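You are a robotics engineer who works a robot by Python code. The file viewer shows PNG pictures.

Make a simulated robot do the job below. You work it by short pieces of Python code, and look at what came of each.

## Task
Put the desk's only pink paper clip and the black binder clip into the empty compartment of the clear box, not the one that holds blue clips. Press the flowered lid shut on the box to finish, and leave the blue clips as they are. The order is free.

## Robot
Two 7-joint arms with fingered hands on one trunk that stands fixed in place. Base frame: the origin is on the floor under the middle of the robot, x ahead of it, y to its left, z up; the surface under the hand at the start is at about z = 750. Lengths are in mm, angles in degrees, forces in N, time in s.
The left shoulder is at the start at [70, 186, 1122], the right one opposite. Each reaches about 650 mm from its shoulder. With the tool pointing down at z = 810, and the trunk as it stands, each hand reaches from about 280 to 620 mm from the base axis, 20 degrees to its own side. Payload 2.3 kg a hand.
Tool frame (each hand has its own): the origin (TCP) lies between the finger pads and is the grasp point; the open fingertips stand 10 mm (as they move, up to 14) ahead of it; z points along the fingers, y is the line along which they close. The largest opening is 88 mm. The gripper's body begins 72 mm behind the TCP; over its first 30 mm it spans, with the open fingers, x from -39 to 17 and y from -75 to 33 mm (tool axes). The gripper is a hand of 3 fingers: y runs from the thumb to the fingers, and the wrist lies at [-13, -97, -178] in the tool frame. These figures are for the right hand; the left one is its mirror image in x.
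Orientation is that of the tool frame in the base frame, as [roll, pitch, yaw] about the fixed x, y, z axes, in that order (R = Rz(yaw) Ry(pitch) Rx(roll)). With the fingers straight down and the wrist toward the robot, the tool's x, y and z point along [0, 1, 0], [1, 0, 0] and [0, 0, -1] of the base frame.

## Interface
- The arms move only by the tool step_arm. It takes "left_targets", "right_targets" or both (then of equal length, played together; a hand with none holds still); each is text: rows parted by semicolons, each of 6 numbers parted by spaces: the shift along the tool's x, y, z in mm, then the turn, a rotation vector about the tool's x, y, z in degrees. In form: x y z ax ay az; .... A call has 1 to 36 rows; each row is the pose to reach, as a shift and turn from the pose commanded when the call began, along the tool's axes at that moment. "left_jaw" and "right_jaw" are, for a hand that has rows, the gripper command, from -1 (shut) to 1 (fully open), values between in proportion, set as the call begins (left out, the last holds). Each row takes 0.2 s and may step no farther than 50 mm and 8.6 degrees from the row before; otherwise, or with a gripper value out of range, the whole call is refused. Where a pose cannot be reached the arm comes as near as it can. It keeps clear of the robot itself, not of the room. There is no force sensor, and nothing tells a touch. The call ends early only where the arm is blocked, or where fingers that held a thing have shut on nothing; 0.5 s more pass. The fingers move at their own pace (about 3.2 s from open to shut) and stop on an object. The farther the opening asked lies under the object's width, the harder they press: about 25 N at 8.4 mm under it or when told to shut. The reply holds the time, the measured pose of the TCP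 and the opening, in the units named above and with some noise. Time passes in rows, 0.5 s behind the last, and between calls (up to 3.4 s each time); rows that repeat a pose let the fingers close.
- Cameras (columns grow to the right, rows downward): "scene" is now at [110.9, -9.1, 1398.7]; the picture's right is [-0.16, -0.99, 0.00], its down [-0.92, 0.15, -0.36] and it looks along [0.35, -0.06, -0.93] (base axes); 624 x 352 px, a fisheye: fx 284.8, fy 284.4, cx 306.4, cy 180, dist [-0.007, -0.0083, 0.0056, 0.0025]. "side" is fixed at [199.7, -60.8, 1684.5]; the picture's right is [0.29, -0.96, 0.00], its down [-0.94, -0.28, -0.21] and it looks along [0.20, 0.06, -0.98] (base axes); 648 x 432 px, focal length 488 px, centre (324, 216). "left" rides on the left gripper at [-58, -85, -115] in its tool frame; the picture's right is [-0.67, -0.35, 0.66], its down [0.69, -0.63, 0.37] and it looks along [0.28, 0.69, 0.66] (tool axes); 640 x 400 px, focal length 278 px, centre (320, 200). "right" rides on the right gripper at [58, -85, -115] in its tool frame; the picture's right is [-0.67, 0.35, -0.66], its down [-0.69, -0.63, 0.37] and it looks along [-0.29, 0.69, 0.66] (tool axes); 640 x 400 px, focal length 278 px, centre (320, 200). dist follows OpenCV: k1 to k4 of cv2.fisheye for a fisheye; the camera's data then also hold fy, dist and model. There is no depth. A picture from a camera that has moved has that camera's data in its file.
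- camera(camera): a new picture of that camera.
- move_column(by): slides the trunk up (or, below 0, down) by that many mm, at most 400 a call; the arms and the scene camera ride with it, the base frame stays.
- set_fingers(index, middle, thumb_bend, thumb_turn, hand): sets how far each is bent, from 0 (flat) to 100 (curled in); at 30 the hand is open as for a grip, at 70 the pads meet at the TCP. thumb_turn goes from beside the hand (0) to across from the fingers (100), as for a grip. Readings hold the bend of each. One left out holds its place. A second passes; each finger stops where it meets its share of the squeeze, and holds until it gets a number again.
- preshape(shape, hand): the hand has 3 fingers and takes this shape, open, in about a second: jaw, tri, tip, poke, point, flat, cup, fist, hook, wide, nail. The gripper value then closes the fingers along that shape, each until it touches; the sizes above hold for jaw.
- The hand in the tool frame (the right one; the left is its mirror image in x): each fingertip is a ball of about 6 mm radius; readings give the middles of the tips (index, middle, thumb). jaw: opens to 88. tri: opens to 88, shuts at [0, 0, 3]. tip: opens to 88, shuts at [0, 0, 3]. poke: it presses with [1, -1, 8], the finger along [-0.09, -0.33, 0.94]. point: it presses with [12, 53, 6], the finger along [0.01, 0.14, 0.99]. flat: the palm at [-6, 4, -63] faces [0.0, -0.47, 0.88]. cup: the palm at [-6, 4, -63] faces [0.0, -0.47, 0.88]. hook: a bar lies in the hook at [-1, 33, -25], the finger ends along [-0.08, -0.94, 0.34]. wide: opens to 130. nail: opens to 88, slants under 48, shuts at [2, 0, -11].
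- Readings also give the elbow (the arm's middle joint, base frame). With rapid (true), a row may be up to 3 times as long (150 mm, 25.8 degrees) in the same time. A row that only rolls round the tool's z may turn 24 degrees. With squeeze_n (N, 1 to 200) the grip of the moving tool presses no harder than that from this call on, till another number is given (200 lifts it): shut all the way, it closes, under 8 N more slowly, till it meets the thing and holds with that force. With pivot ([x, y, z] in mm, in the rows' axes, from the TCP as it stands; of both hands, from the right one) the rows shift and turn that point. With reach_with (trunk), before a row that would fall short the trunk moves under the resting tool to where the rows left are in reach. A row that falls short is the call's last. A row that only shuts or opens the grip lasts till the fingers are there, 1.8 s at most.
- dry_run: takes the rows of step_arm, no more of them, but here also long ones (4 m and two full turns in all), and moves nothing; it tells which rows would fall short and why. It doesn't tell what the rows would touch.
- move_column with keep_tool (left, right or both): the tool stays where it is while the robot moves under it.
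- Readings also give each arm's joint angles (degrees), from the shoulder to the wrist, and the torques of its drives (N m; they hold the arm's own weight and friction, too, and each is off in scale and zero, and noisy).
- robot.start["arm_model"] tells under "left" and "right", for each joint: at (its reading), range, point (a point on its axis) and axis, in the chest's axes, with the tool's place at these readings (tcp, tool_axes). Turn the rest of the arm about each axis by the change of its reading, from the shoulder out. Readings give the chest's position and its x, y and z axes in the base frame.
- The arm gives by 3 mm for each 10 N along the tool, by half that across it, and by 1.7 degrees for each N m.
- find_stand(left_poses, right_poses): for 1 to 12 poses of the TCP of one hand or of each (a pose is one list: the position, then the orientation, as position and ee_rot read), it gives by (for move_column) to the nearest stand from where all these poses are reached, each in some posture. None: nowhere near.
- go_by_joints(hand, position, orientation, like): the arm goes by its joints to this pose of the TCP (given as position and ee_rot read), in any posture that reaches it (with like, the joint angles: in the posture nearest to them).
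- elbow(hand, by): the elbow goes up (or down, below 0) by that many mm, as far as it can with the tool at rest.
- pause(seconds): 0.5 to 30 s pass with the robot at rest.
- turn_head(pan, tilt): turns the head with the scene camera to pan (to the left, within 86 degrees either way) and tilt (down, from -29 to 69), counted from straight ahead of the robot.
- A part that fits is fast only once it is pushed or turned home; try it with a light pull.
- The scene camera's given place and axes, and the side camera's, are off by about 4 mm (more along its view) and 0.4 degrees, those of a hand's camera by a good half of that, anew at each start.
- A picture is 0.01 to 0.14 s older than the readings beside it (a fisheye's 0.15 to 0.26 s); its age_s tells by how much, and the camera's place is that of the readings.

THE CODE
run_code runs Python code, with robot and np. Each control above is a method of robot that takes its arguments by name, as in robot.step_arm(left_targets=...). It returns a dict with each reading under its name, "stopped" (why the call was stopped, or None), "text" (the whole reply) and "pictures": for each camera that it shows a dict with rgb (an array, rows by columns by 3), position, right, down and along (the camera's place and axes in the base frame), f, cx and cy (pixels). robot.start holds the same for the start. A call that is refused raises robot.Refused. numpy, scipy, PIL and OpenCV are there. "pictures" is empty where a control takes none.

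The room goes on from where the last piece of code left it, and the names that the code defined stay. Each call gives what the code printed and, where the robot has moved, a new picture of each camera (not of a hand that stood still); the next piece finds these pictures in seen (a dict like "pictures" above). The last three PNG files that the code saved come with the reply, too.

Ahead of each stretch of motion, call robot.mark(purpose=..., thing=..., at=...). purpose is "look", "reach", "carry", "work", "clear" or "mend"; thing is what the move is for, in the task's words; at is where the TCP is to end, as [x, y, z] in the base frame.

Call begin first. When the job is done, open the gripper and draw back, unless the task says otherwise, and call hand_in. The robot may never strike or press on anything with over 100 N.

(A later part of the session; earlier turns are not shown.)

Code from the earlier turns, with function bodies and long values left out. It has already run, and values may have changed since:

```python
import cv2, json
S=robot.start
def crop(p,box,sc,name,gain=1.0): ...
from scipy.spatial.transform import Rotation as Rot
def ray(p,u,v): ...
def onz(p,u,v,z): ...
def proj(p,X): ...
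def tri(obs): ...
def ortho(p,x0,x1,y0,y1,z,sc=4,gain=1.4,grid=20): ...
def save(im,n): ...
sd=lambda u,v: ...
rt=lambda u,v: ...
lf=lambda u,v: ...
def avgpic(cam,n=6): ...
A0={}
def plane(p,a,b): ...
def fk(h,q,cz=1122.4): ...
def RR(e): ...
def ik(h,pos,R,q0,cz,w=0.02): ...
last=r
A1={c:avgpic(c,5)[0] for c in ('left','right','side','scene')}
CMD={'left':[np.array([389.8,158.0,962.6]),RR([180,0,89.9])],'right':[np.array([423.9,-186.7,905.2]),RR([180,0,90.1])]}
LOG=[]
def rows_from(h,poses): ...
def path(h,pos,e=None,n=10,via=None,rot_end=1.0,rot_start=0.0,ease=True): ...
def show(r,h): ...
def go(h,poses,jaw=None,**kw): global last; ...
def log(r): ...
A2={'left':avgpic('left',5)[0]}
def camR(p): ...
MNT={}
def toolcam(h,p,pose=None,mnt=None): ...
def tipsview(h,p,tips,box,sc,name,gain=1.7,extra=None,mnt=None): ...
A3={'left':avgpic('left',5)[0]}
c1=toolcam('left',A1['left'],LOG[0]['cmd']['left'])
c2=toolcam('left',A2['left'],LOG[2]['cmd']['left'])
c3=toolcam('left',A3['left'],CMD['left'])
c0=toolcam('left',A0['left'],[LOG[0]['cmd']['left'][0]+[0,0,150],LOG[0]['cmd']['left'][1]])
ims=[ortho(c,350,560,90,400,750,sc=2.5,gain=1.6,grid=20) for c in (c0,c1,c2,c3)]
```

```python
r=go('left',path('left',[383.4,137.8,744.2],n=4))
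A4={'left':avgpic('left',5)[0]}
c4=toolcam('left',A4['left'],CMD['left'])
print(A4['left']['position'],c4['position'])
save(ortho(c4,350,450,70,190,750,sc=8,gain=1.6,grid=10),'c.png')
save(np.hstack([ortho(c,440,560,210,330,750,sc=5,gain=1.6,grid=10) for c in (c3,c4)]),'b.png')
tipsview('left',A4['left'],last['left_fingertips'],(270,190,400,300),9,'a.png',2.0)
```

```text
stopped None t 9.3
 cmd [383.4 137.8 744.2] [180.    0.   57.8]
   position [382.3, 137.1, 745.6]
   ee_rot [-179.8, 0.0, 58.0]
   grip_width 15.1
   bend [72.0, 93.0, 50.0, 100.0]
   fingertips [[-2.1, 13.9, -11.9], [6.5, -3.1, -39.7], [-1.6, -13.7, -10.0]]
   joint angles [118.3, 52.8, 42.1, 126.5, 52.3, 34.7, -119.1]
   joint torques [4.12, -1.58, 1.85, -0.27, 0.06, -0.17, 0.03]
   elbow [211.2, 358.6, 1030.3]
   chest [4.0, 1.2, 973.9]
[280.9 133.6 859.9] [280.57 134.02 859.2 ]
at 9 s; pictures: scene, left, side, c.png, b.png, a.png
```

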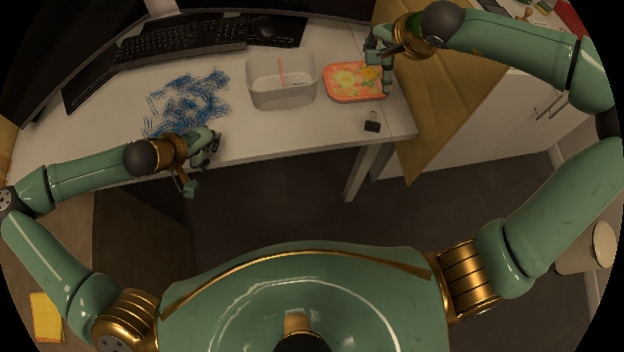

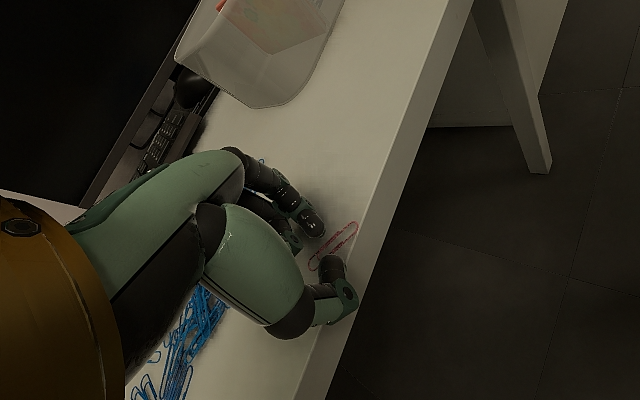

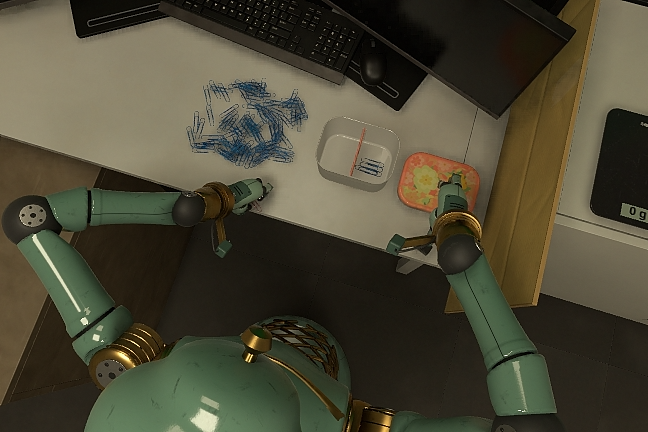

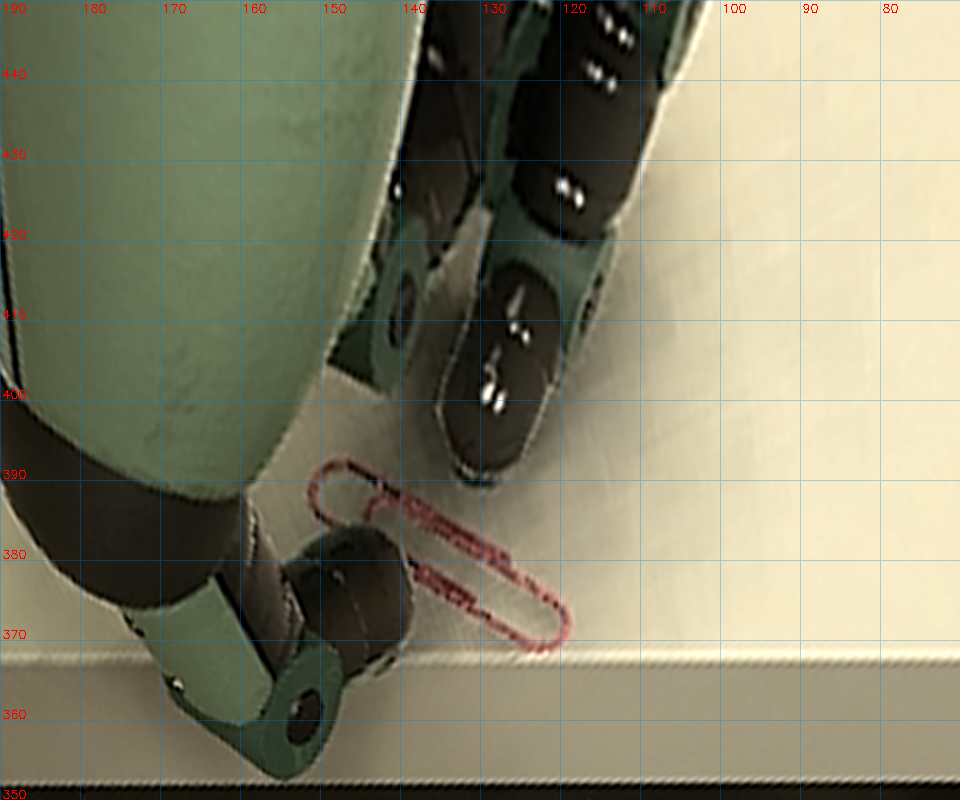

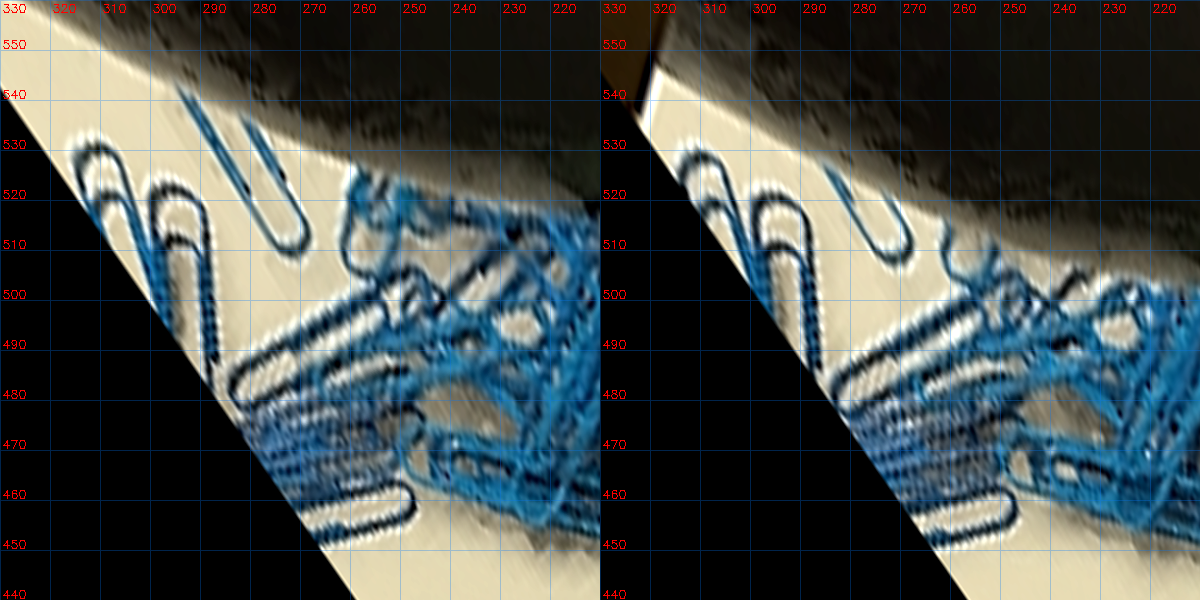

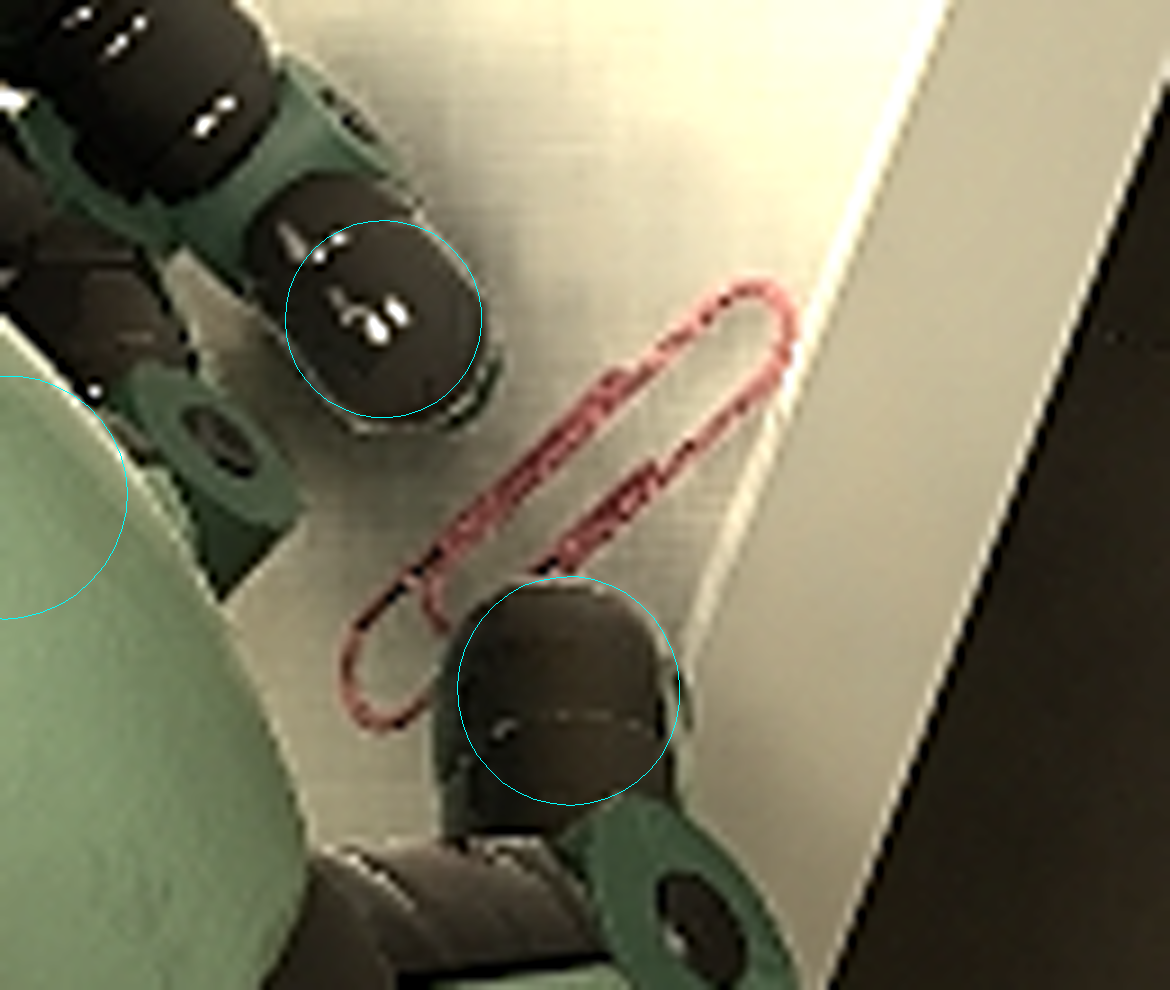

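```python
r=go('left',path('left',CMD['left'][0],n=1),jaw=-1,squeeze_n=5)
A5={'left':avgpic('left',5)[0]}
tipsview('left',A5['left'],[],(270,190,400,300),9,'a.png',2.0)
```

```text
stopped None t 10.6
 cmd [383.4 137.8 744.2] [180.    0.   57.8]
   position [382.2, 136.9, 745.7]
   ee_rot [-179.7, 0.0, 58.0]
   grip_width 3.9
   bend [75.0, 96.0, 50.0, 100.0]
   fingertips [[-2.9, 6.6, -9.8], [6.8, -2.6, -43.1], [-1.2, -10.2, -11.7]]
   joint angles [118.3, 52.7, 42.1, 126.5, 52.4, 34.7, -119.1]
   joint torques [4.38, -0.94, 1.43, 0.04, 0.16, -0.06, -0.05]
   elbow [211.2, 358.6, 1030.3]
   chest [4.0, 1.1, 973.9]
at 11 s; pictures: scene, left, side, a.png
```

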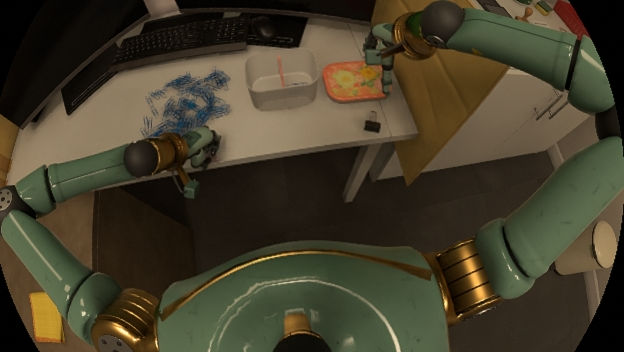

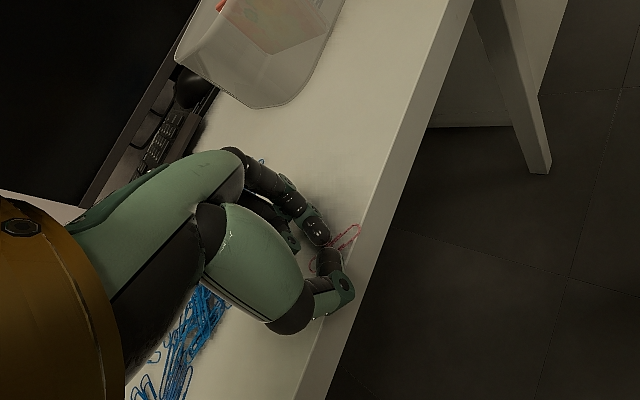

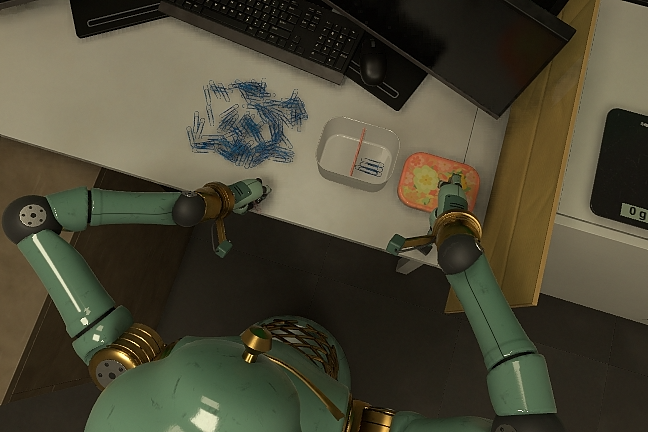

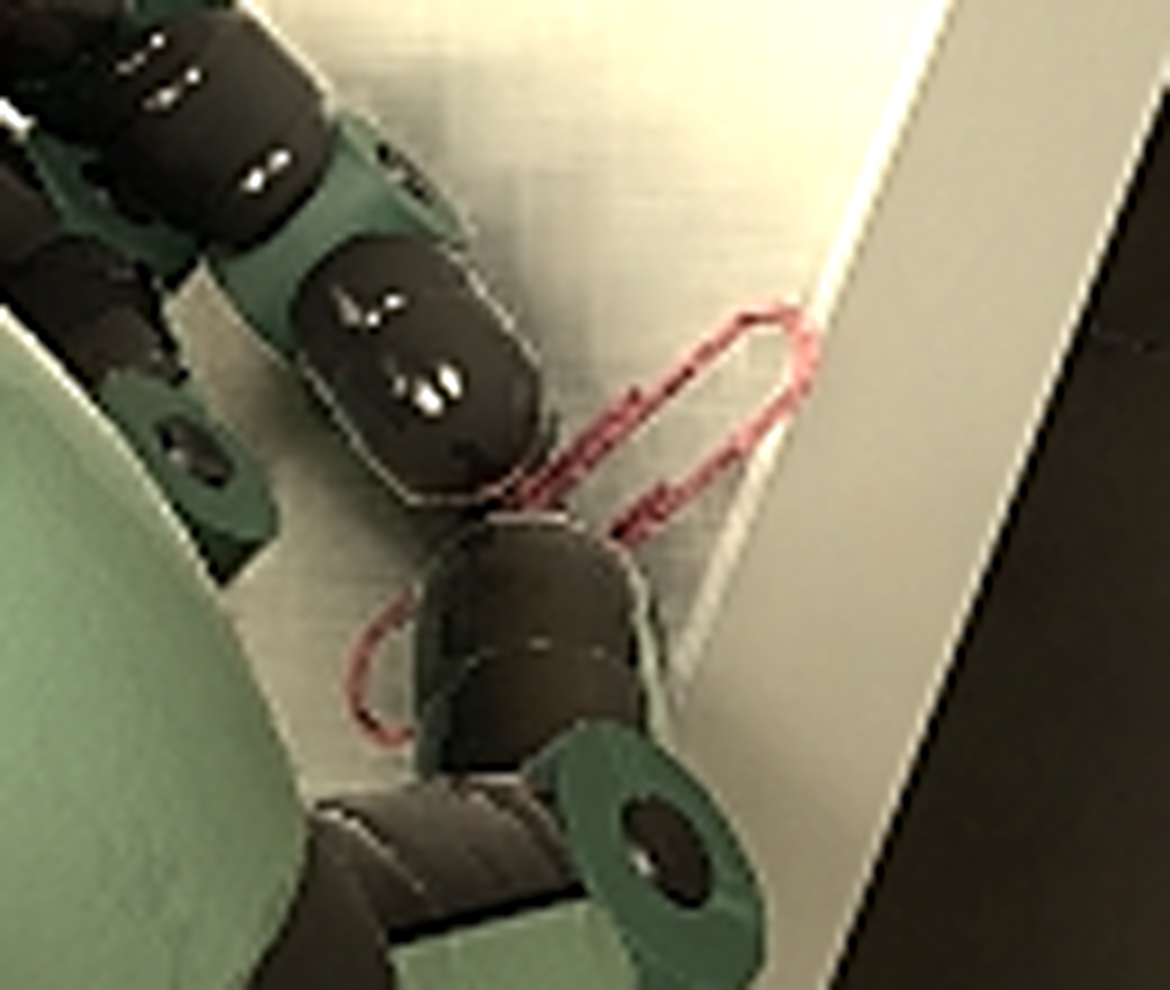

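```python
robot.mark(purpose='carry',thing='pink paper clip',at=[524,5,775])
p0,R0=CMD['left']
r=go('left',[(p0+d,R0) for d in ([0,0,4],[0,0,11],[3,-1,19],[9,-4,27])])
A6={'left':avgpic('left',5)[0]}
tipsview('left',A6['left'],[],(270,190,400,300),9,'a.png',2.0)
```

```text
stopped None t 11.9
 cmd [392.4 133.8 771.2] [180.    0.   57.8]
   position [392.1, 132.5, 771.4]
   ee_rot [180.0, -0.1, 58.1]
   grip_width 3.6
   bend [75.0, 100.0, 50.0, 100.0]
   fingertips [[-2.9, 6.6, -9.8], [7.2, -2.4, -48.0], [-1.2, -10.2, -11.7]]
   joint angles [123.8, 51.3, 43.0, 125.4, 62.5, 35.1, -124.7]
   joint torques [5.76, -1.33, 2.49, -0.43, -0.21, -0.33, 0.04]
   elbow [209.4, 354.4, 1044.7]
   chest [4.5, -0.5, 972.5]
at 12 s; pictures: scene, left, side, a.png
```

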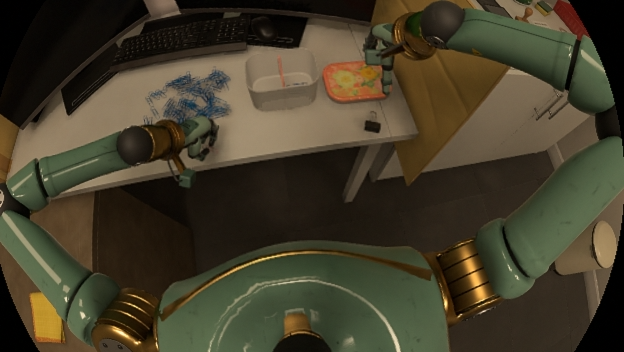

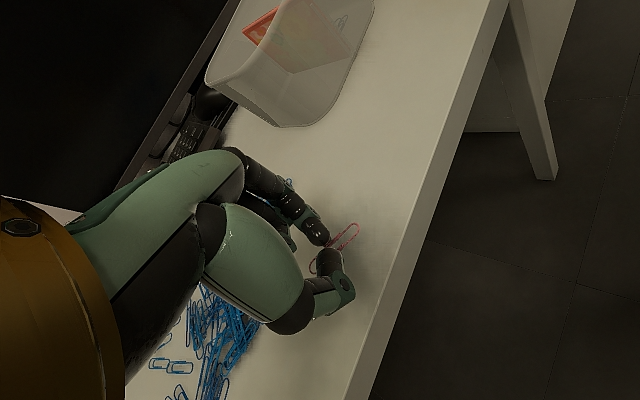

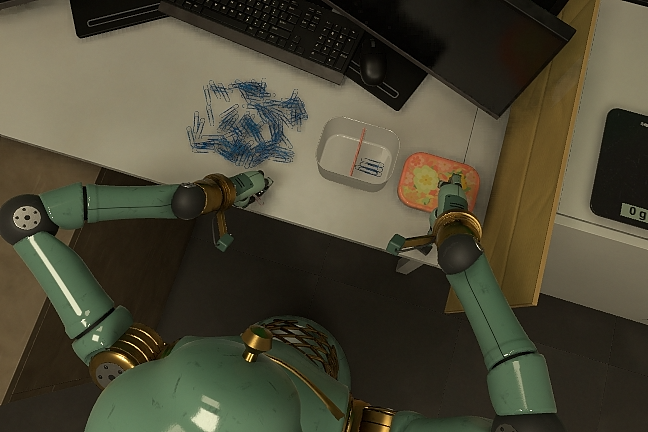

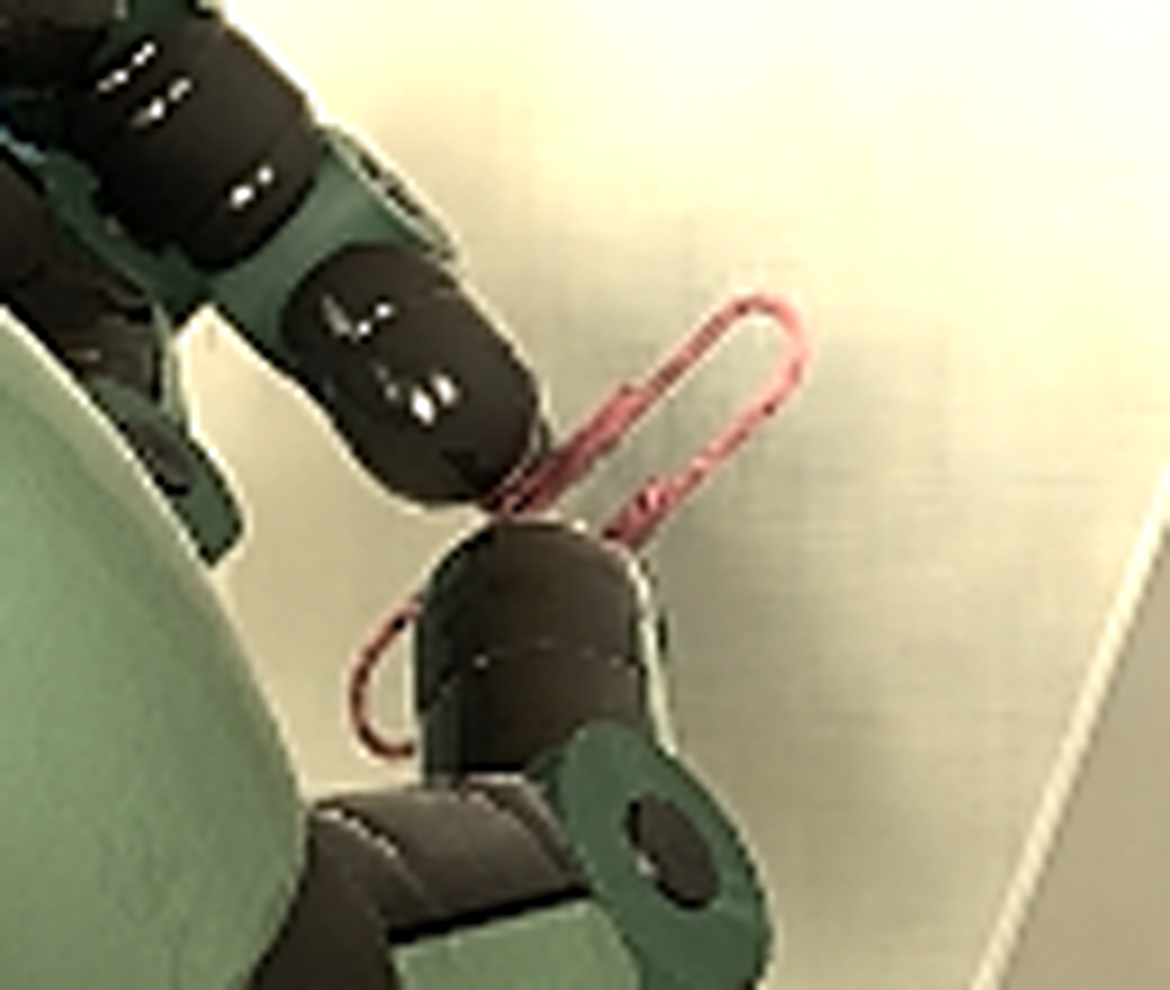

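```python
def sideview(h,p,x=0,sc=5,gain=2.0):
    q=toolcam(h,p)
    zs=np.arange(-100,20,1/sc); ys=np.arange(-90,90,1/sc)
    ZZ,YY=np.meshgrid(zs,ys,indexing='ij')
    uv=proj(q,np.stack([np.full(ZZ.size,x),YY.ravel(),ZZ.ravel()],-1)).astype(np.float32)
    im=np.clip(cv2.remap(p['rgb'],uv[:,0].reshape(ZZ.shape),uv[:,1].reshape(ZZ.shape),cv2.INTER_CUBIC)*gain,0,255).astype(np.uint8)
    for z in range(-100,20,10): cv2.line(im,(0,(z+100)*sc),(im.shape[1],(z+100)*sc),(0,120,255),1); cv2.putText(im,str(z),(2,(z+100)*sc-2),0,0.4,(255,0,0),1)
    for y in range(-90,90,10): cv2.line(im,((y+90)*sc,0),((y+90)*sc,im.shape[0]),(0,120,255),1); cv2.putText(im,str(y),((y+90)*sc+2,12),0,0.4,(255,0,0),1)
    return im
save(np.vstack([sideview('left',A6['left'],-2),sideview('left',A6['left'],-10)]),'a.png')
def rrect(cx,cy,z,a,b,r,yaw=0,n=12,ns=8):
    pts=[];nr=[]
    for k,(sx,sy) in enumerate(((1,1),(-1,1),(-1,-1),(1,-1))):
        th=np.radians(np.linspace(90*k,90*k+90,n))
        c=np.array([sx*(a-r),sy*(b-r)]); N=np.stack([np.cos(th),np.sin(th)],1)
        pts+=list(c+r*N); nr+=list(N)
        sx2,sy2=((1,1),(-1,1),(-1,-1),(1,-1))[(k+1)%4]; c2=np.array([sx2*(a-r),sy2*(b-r)])
        for t in np.linspace(0,1,ns+2)[1:-1]: pts.append(c*(1-t)+c2*t+r*N[-1]); nr.append(N[-1])
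    Rz=RR([0,0,yaw])[:2,:2]; pts=np.array(pts)@Rz.T+[cx,cy]
    return np.c_[pts,np.full(len(pts),z)]
c6=toolcam('left',A6['left'],CMD['left'])
rc0=toolcam('right',A0['right'],[LOG[0]['cmd']['right'][0]+[0,0,150],LOG[0]['cmd']['right'][1]]); rc1=toolcam('right',A1['right'],LOG[0]['cmd']['right'])
ims=[ortho(c,450,600,-120,60,824,sc=3,gain=1.6,grid=10) for c in (c0,c1,c2,rc0,rc1,A1['side'])]
save(np.vstack([np.hstack(ims[:3]),np.hstack(ims[3:])]),'b.png')
```

```text
at 12 s; pictures: a.png, b.png
```

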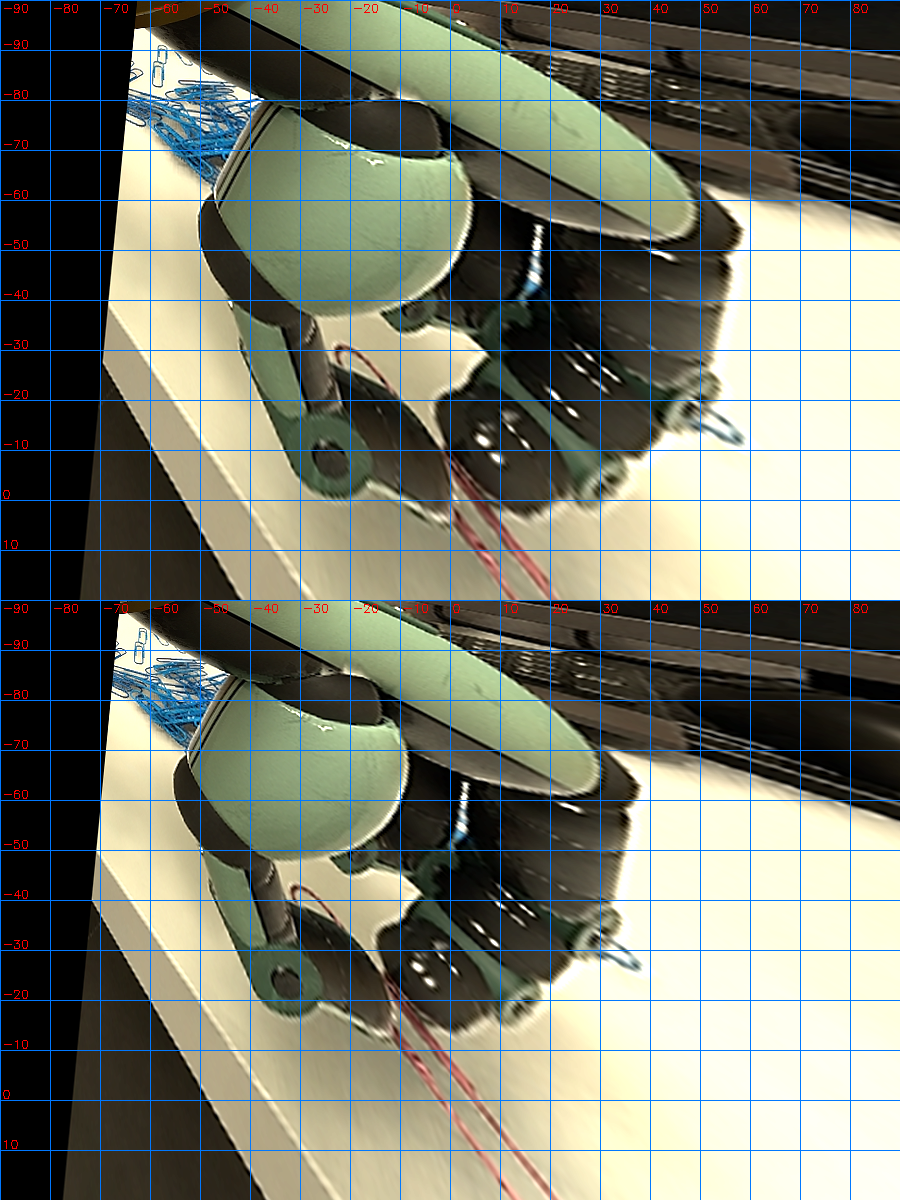

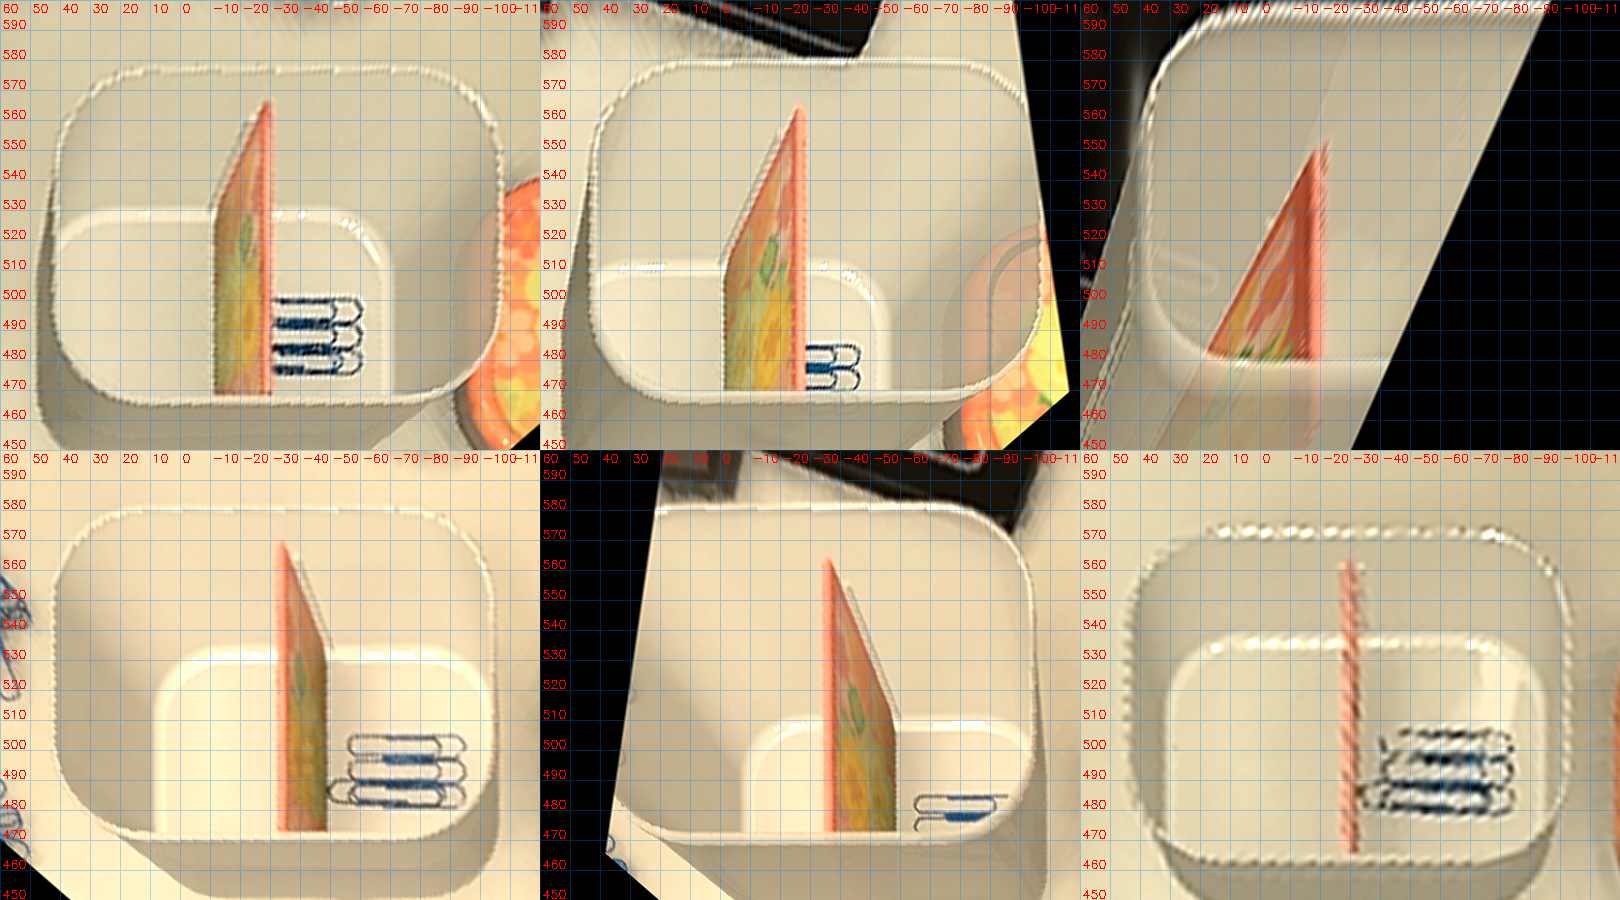

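```python
ps=path('left',[529,4.5,828],[180,0,90],n=16,via=[[405,100,850],[520,0,900]],rot_end=0.8)
print(np.array([p for p,R in ps]))
d=robot.dry_run(left_targets=rows_from('left',ps))['text'];print(d)
if d.startswith('every row'):
    r=go('left',ps)
    A7={'left':avgpic('left',5)[0]}
    c7=toolcam('left',A7['left'],CMD['left'])
    save(ortho(c7,450,600,-120,60,826,sc=5,gain=1.6,grid=10),'b.png')
    crop(A7['left'],(200,60,640,400),2.5,'a.png',1.7)
```

```text
[[393.62 130.96 777.43]
 [396.29 126.09 786.75]
 [401.09 118.95 798.34]
 [408.51 109.42 811.27]
 [418.73  97.67 824.51]
 [431.53  84.14 837.04]
 [446.28  69.54 847.88]
 [462.05  54.79 856.15]
 [477.75  40.84 861.23]
 [492.27  28.6  862.79]
 [504.73  18.74 860.88]
 [514.52  11.6  855.97]
 [521.46   7.15 848.92]
 [525.79   4.97 840.95]
 [528.06   4.36 833.49]
 [529.     4.5  828.  ]]
every row is in reach
left fingertips at the last pose, as now bent (base frame): [[535.0, 2.0, 838.0], [526.0, 12.0, 876.0], [518.0, 3.0, 839.0]]
stopped stopped in row 15 (left hand): the held thing left the tool; the commanded pose is now the measured one t 15.1
 cmd [529.    4.5 828. ] [180.   0.  90.]
   position [528.1, 3.4, 838.4]
   ee_rot [179.8, -0.3, 89.8]
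   grip_width 0.3
   bend [76.0, 94.0, 55.0, 100.0]
   fingertips [[-3.9, 2.5, -9.9], [6.7, -3.2, -40.9], [-1.7, -5.2, -12.5]]
   joint angles [115.4, 0.6, 57.3, 65.1, 92.3, 55.4, -112.9]
   joint torques [7.73, 1.1, 1.79, -1.51, -0.32, -0.27, 0.05]
   elbow [286.4, 171.0, 1060.5]
   chest [4.6, -1.1, 972.1]
time: 15.1
left_position: [528.1, 3.4, 838.4]
left_ee_rot: [179.8, -0.3, 89.8]
left_grip_width: 0.3
left_shape: nail
left_bend: [76.0, 94.0, 55.0, 100.0]
left_fingertips: [[-3.9, 2.5, -9.9], [6.7, -3.2, -40.9], [-1.7, -5.2, -12.5]]
left_joint angles: [115.4, 0.6, 57.3, 65.1, 92.3, 55.4, -112.9]
left_joint torques: [7.73, 1.1, 1.79, -1.51, -0.32, -0.27, 0.05]
left_elbow: [286.4, 171.0, 1060.5]
right_position: [425.5, -189.4, 903.4]
right_ee_rot: [-179.9, 0.0, 90.1]
right_grip_width: 87.6
right_shape: jaw
right_bend: [30.0, 30.0, 30.0, 97.0]
right_fingertips: [[4.9, 48.6, 2.0], [-9.1, 50.4, 2.7], [0.8, -50.6, 0.8]]
right_joint angles: [164.1, 28.9, 19.2, 114.7, 110.4, 35.0, -126.0]
right_joint torques: [4.82, -0.92, 1.53, -1.48, -0.16, -0.28, 0.03]
right_elbow: [149.1, -290.0, 1163.2]
left joints allow a turn about the tool's z of: [40.0, -30.0]
trunk travel left (down, up): [-530.0, 310.0]
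chest position: [4.6, -1.1, 972.1]
chest axes: [[1.0, 0.0, -0.0052], [0.0, 1.0, 0.0015], [0.0052, -0.0015, 1.0]]
head pan, tilt: [-9.4, 68.8]
stopped in row 15 (left hand): the held thing left the tool; the commanded pose is now the measured one
at 15 s; pictures: scene, left, side, b.png, a.png
```

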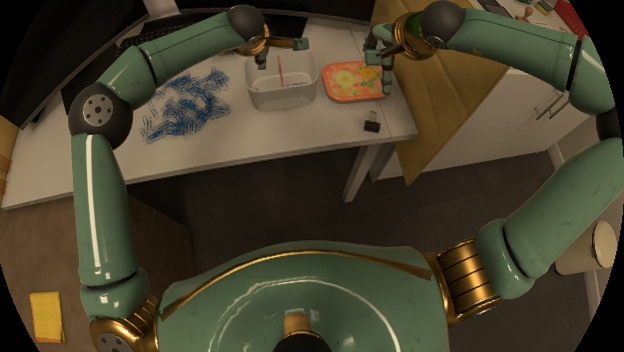

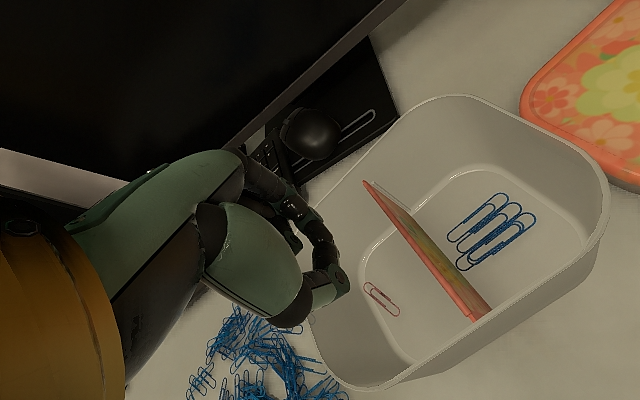

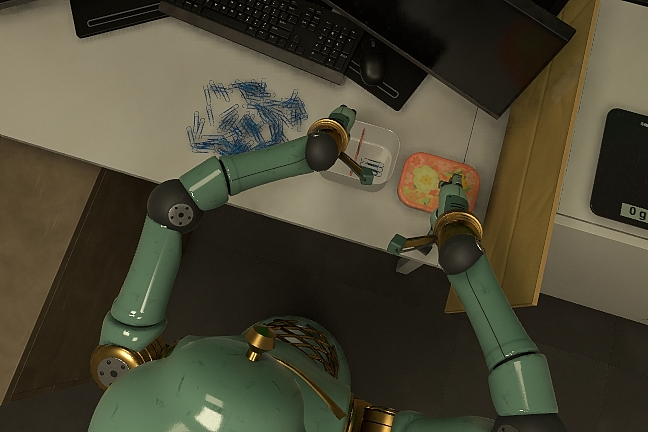

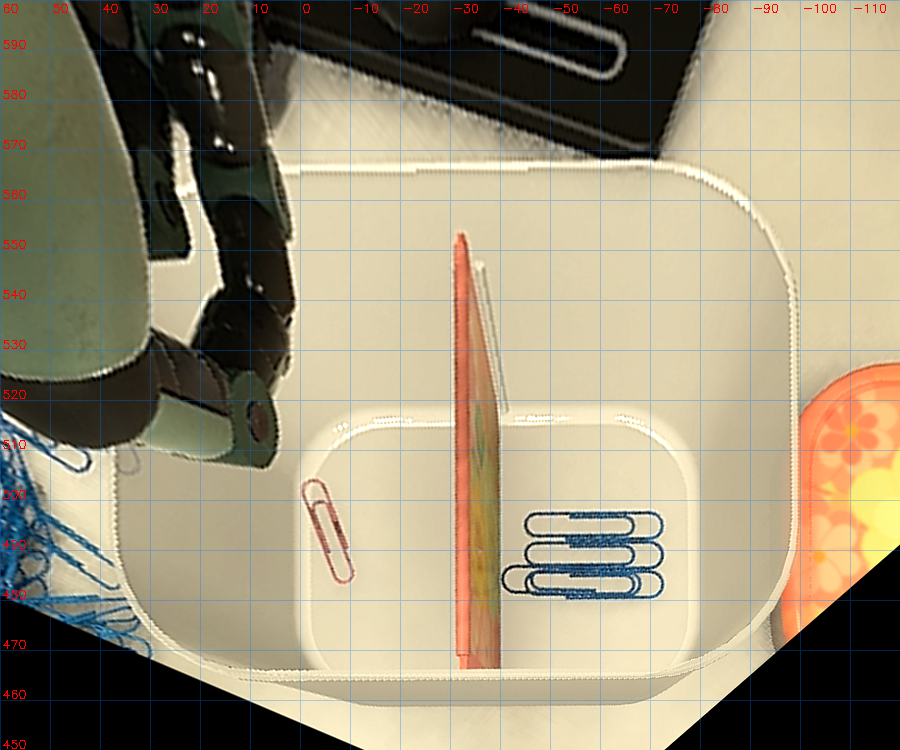

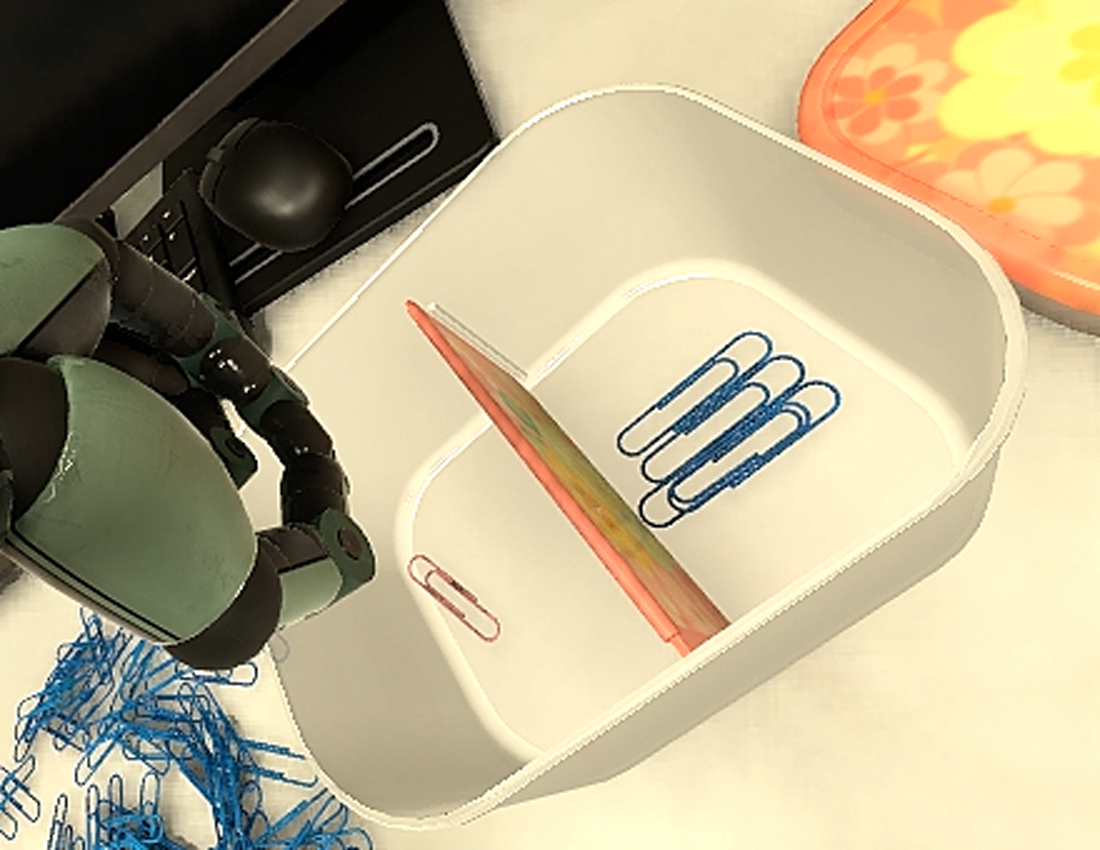

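```python
CMD['left']=[np.array([528.1,3.4,838.4]),RR([179.8,-0.3,89.8])]
LOG[-1]['cmd']['left']=[CMD['left'][0].copy(),CMD['left'][1].copy()]
c7=toolcam('left',A7['left'],CMD['left']); print(c7['position'],A7['left']['position'])
print('right mean',np.mean([l['r']['right_position'] for l in LOG],0),[l['r']['right_position'] for l in LOG])
save(np.hstack([ortho(c,365,450,-245,-160,750,sc=7,gain=2.0,grid=10) for c in (rc0,rc1)]),'a.png')
ql=np.array(last['left_joint angles'])
for ps in ([500,200,860,180,0,40],[500,200,860,180,0,30],[480,190,850,180,0,30],[520,180,850,180,0,45]):
    q,e=ik('left',np.array(ps[:3]),RR(ps[3:]),ql,972)
    c=toolcam('left',A7['left'],[np.array(ps[:3]),RR(ps[3:])])
    uv=proj(c,rrect(521.5,-30,826,56,74,30))
    print(ps,q.round(0),round(e,1),c['position'],uv.min(0),uv.max(0))
N=20
pl=path('left',[500,200,860],[180,0,40],n=N,via=[[528,20,900],[505,200,875]])
pr=path('right',[393,-201,790],[180,0,-20.5],n=N,via=[[400,-200,880]])
for i in range(N):
    L=np.array([pl[i][0]+pl[i][1]@np.array(v) for v in ([-58,-85,-115],[13,-97,-178],[13,-60,-130],[0,30,-50])])
    Rr=np.array([pr[i][0]+pr[i][1]@np.array(v) for v in ([58,-85,-115],[-13,-97,-178],[-13,-60,-130],[0,30,-50])])
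    print(i,pl[i][0],round(np.linalg.norm(L[:,None]-Rr[None],axis=2).min()))
print(robot.dry_run(left_targets=rows_from('left',pl),right_targets=rows_from('right',pr))['text'])
```

```text
[442.5 -54.9 952.8] [441.8 -55.6 951.9]
right mean [ 424.31 -187.94  904.9 ] [[423.0, -188.0, 904.2], [424.4, -187.8, 905.4], [424.3, -187.6, 905.3], [424.4, -187.6, 905.3], [424.2, -187.6, 905.4], [424.3, -187.7, 905.2], [424.4, -187.8, 905.0], [425.5, -189.4, 903.4]]
[500, 200, 860, 180, 0, 40] [ 113.   53.   71.   96.   90.   50. -172.] 57.0 [400.93 227.83 975.  ] [322.12 -51.22] [432.44  98.24]
[500, 200, 860, 180, 0, 30] [ 125.   51.   53.  102.   90.   37. -172.] 79.4 [407.27 244.61 975.  ] [299.05 -16.26] [391.74 117.93]
[480, 190, 850, 180, 0, 30] [ 124.   52.   55.  106.   90.   39. -172.] 70.1 [387.27 234.61 965.  ] [279.    -5.47] [365.93 128.58]
[520, 180, 850, 180, 0, 45] [ 107.   47.   76.   88.   90.   50. -172.] 44.4 [418.88 199.09 965.  ] [339.93 -84.76] [484.03  93.25]
0 [528.07   4.59 842.01] 137
1 [527.92   7.03 846.94] 135
2 [527.57  11.28 852.65] 130
3 [526.94  17.85 858.59] 125
4 [525.97  27.09 864.25] 122
5 [524.6   39.11 869.21] 123
6 [522.86  53.75 873.19] 130
7 [520.78  70.56 875.98] 143
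8 [518.42  88.9  877.55] 162
9 [515.89 107.92 877.92] 186
10 [513.29 126.72 877.26] 213
11 [510.73 144.4  875.76] 241
12 [508.34 160.16 873.67] 266
13 [506.19 173.4  871.24] 278
14 [504.34 183.8  868.71] 289
15 [502.85 191.28 866.28] 299
16 [501.7  196.09 864.1 ] 308
17 [500.87 198.71 862.29] 310
18 [500.32 199.79 860.91] 308
19 [500. 200. 860.] 307
left hand would fall short: row 13, 14, 15, 16, 17, 18, 19, 20 (row 13: joint 7 at its end (1 is at the shoulder); short by 15.0 mm and 4.0 degrees; another posture of the arm reaches the last pose; with reach_with the robot looks for a place from which the rows are in reach)
left fingertips at the last pose, as now bent (base frame): [[497.0, 197.0, 870.0], [502.0, 208.0, 901.0], [494.0, 204.0, 872.0]]
right fingertips at the last pose, as now bent (base frame): [[380.0, -249.0, 787.0], [366.0, -245.0, 786.0], [410.0, -155.0, 788.0]]
at 15 s; pictures: scene, side, a.png
```

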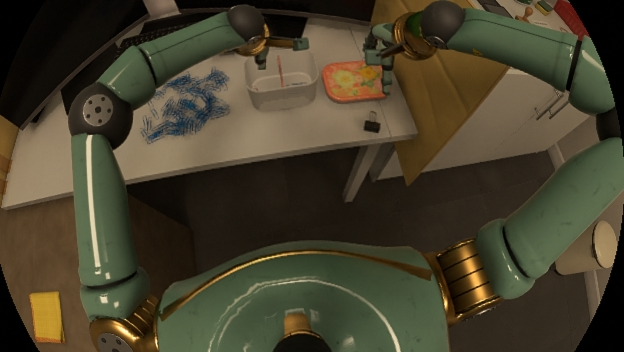

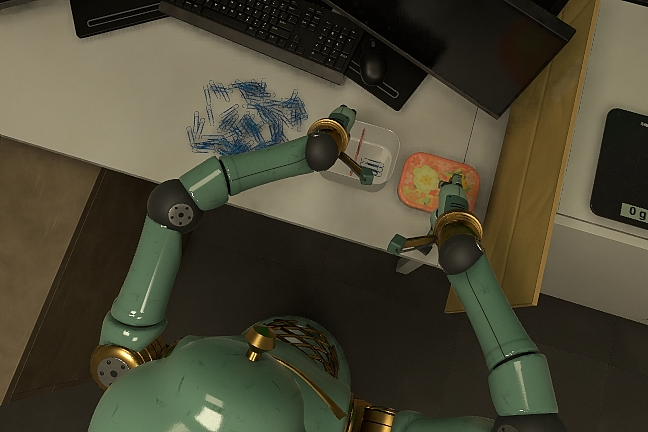

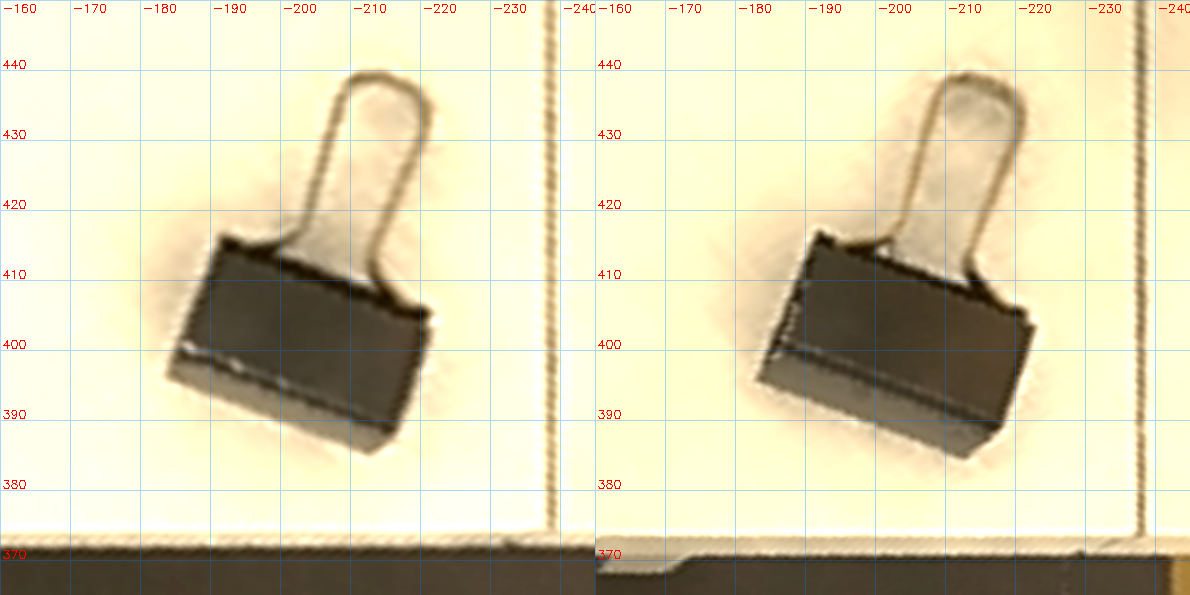

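```python
CMD['right'][0]=np.array([424.3,-187.5,905.1])
for ps in ([480,160,870,180,0,70],[480,160,850,180,0,65],[500,150,860,180,0,68],[470,170,840,180,0,65]):
    c=toolcam('left',A7['left'],[np.array(ps[:3]),RR(ps[3:])])
    uv=proj(c,rrect(521.5,-30,845,58,76,30))
    pl=path('left',ps[:3],ps[3:],n=N,via=[[528,30,890],[ps[0]+5,ps[1],ps[2]+15]])
    print(ps,c['position'],uv.min(0),uv.max(0),robot.dry_run(left_targets=rows_from('left',pl))['text'][:150])
```

```text
[480, 160, 870, 180, 0, 70] [380.29 134.57 985.  ] [ 362.38 -127.03] [612.52  96.23] every row is in reach
left fingertips at the last pose, as now bent (base frame): [[480.0, 157.0, 880.0], [478.0, 169.0, 911.0], [473.0, 161.0, 882.0]
[480, 160, 850, 180, 0, 65] [378.45 143.36 965.  ] [ 334.91 -144.73] [561.5   80.68] every row is in reach
left fingertips at the last pose, as now bent (base frame): [[479.0, 157.0, 860.0], [479.0, 169.0, 891.0], [473.0, 162.0, 862.0]
[500, 150, 860, 180, 0, 68] [399.46 128.06 975.  ] [ 360.65 -144.38] [635.9  102.72] every row is in reach
left fingertips at the last pose, as now bent (base frame): [[500.0, 147.0, 870.0], [498.0, 159.0, 901.0], [493.0, 152.0, 872.0]
[470, 170, 840, 180, 0, 65] [368.45 153.36 955.  ] [ 325.32 -168.65] [545.16  61.44] every row is in reach
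left fingertips at the last pose, as now bent (base frame): [[469.0, 167.0, 850.0], [469.0, 179.0, 881.0], [463.0, 172.0, 852.0]
at 15 s; pictures: scene, side
```

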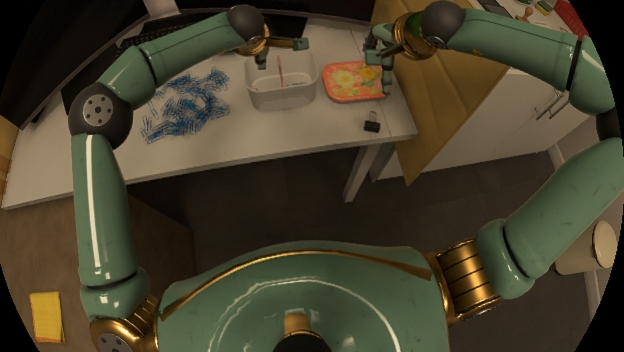

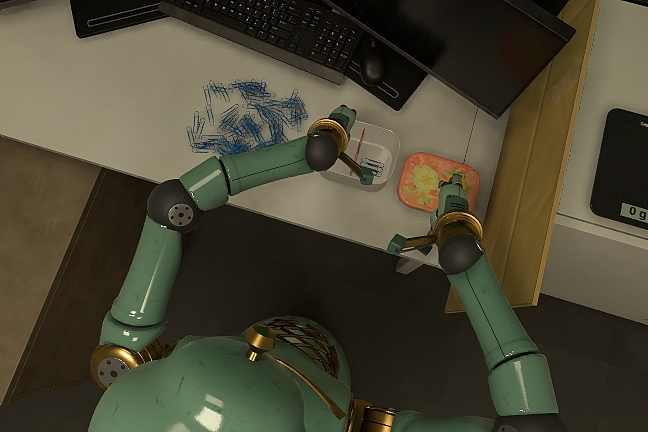

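```python
import itertools
res=[]
B=np.vstack([rrect(521.5,-30,850,58,76,30),rrect(521.5,-30,815,58,76,30)])
for x,y,z in itertools.product((440,470,500,520),(150,180),(880,910,940,970)):
  for rx,ry,rz in itertools.product((0,-15,-30,-40),(0,-15,15),(0,-10,-20,-30)):
    R=Rot.from_rotvec([rx,ry,rz],degrees=True).as_matrix()@RR([180,0,90])
    c=toolcam('left',A7['left'],[np.array([x,y,z]),R]); uv=proj(c,B)
    if uv[:,0].min()>345 and uv[:,0].max()<630 and uv[:,1].min()>8 and uv[:,1].max()<390:
        d=np.array([521.5,-30,826])-c['position']
        res.append((np.linalg.norm([rx,ry,rz]),x,y,z,rx,ry,rz,c['position'].round(0),np.degrees(np.arcsin(-d[2]/np.linalg.norm(d))),R))
print(len(res))
res.sort(key=lambda t:t[0]*0.5+t[8]-0.1*t[7][0])
k=0
for t in res[:60]:
    q,e=ik('left',np.array(t[1:4]),t[9],ql,972)
    if e<0.5: print(t[:9],q.round(0)); k+=1
    if k>14: break
```

```text
673
(np.float64(29.154759474226502), 440, 180, 880, -15, -15, -20, array([318., 187., 974.]), np.float64(26.46860771525005)) [ 126.   72.   59.  117.   84.   35. -145.]
(np.float64(23.45207879911715), 440, 150, 880, -15, -15, -10, array([321., 138., 977.]), np.float64(29.97852887784783)) [ 126.   65.   60.  124.   63.   43. -110.]
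(np.float64(29.154759474226502), 470, 150, 880, -15, -15, -20, array([348., 157., 974.]), np.float64(30.14186112959689)) [ 125.   60.   57.  110.   81.   30. -137.]
(np.float64(39.05124837953327), 470, 180, 880, -30, -15, -20, array([353., 216., 974.]), np.float64(26.33045146090287)) [ 103.   71.   79.  101.  113.   30. -172.]
(np.float64(36.742346141747674), 500, 150, 880, -15, -15, -30, array([378., 176., 971.]), np.float64(30.083450677734145)) [ 101.   57.   85.   94.  100.   38. -172.]
(np.float64(29.154759474226502), 440, 150, 880, -15, -15, -20, array([318., 157., 974.]), np.float64(28.188116718735166)) [ 127.   66.   57.  120.   75.   34. -131.]
(np.float64(31.622776601683793), 470, 180, 880, -30, 0, -10, array([ 382.,  202., 1005.]), np.float64(33.42479364798181)) [ 112.   62.   72.   93.  114.   45. -156.]
(np.float64(39.05124837953327), 500, 150, 880, -30, -15, -20, array([383., 186., 974.]), np.float64(29.906004899412103)) [ 101.   61.   79.   94.  110.   28. -167.]
(np.float64(35.0), 500, 180, 880, -30, 15, -10, array([ 447.,  204., 1023.]), np.float64(38.69105629034583)) [ 104.   42.   83.   55.  124.   70. -170.]
(np.float64(36.05551275463989), 470, 180, 880, -30, 0, -20, array([ 381.,  217., 1001.]), np.float64(31.570335973441555)) [  97.   61.   92.   86.  117.   53. -172.]
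(np.float64(36.05551275463989), 520, 150, 880, -30, 0, -20, array([ 431.,  187., 1001.]), np.float64(36.595716298358376)) [  83.   43.  117.   67.  101.   64. -172.]
(np.float64(41.23105625617661), 500, 180, 880, -40, 0, -10, array([ 414.,  224., 1000.]), np.float64(32.32089995728237)) [  98.   58.   86.   77.  126.   47. -169.]
(np.float64(36.742346141747674), 440, 180, 880, -15, -15, -30, array([318., 206., 971.]), np.float64(25.017219685638278)) [ 119.   73.   67.  111.  102.   35. -171.]
(np.float64(25.0), 470, 150, 880, -15, 0, -20, array([ 376.,  155., 1002.]), np.float64(36.734368343621405)) [ 118.   52.   69.   94.  106.   48. -156.]
(np.float64(36.742346141747674), 470, 150, 880, -15, -15, -30, array([348., 176., 971.]), np.float64(28.36949583933425)) [ 115.   62.   68.  104.  100.   32. -166.]
at 15 s; pictures: none, as the robot has not moved
```

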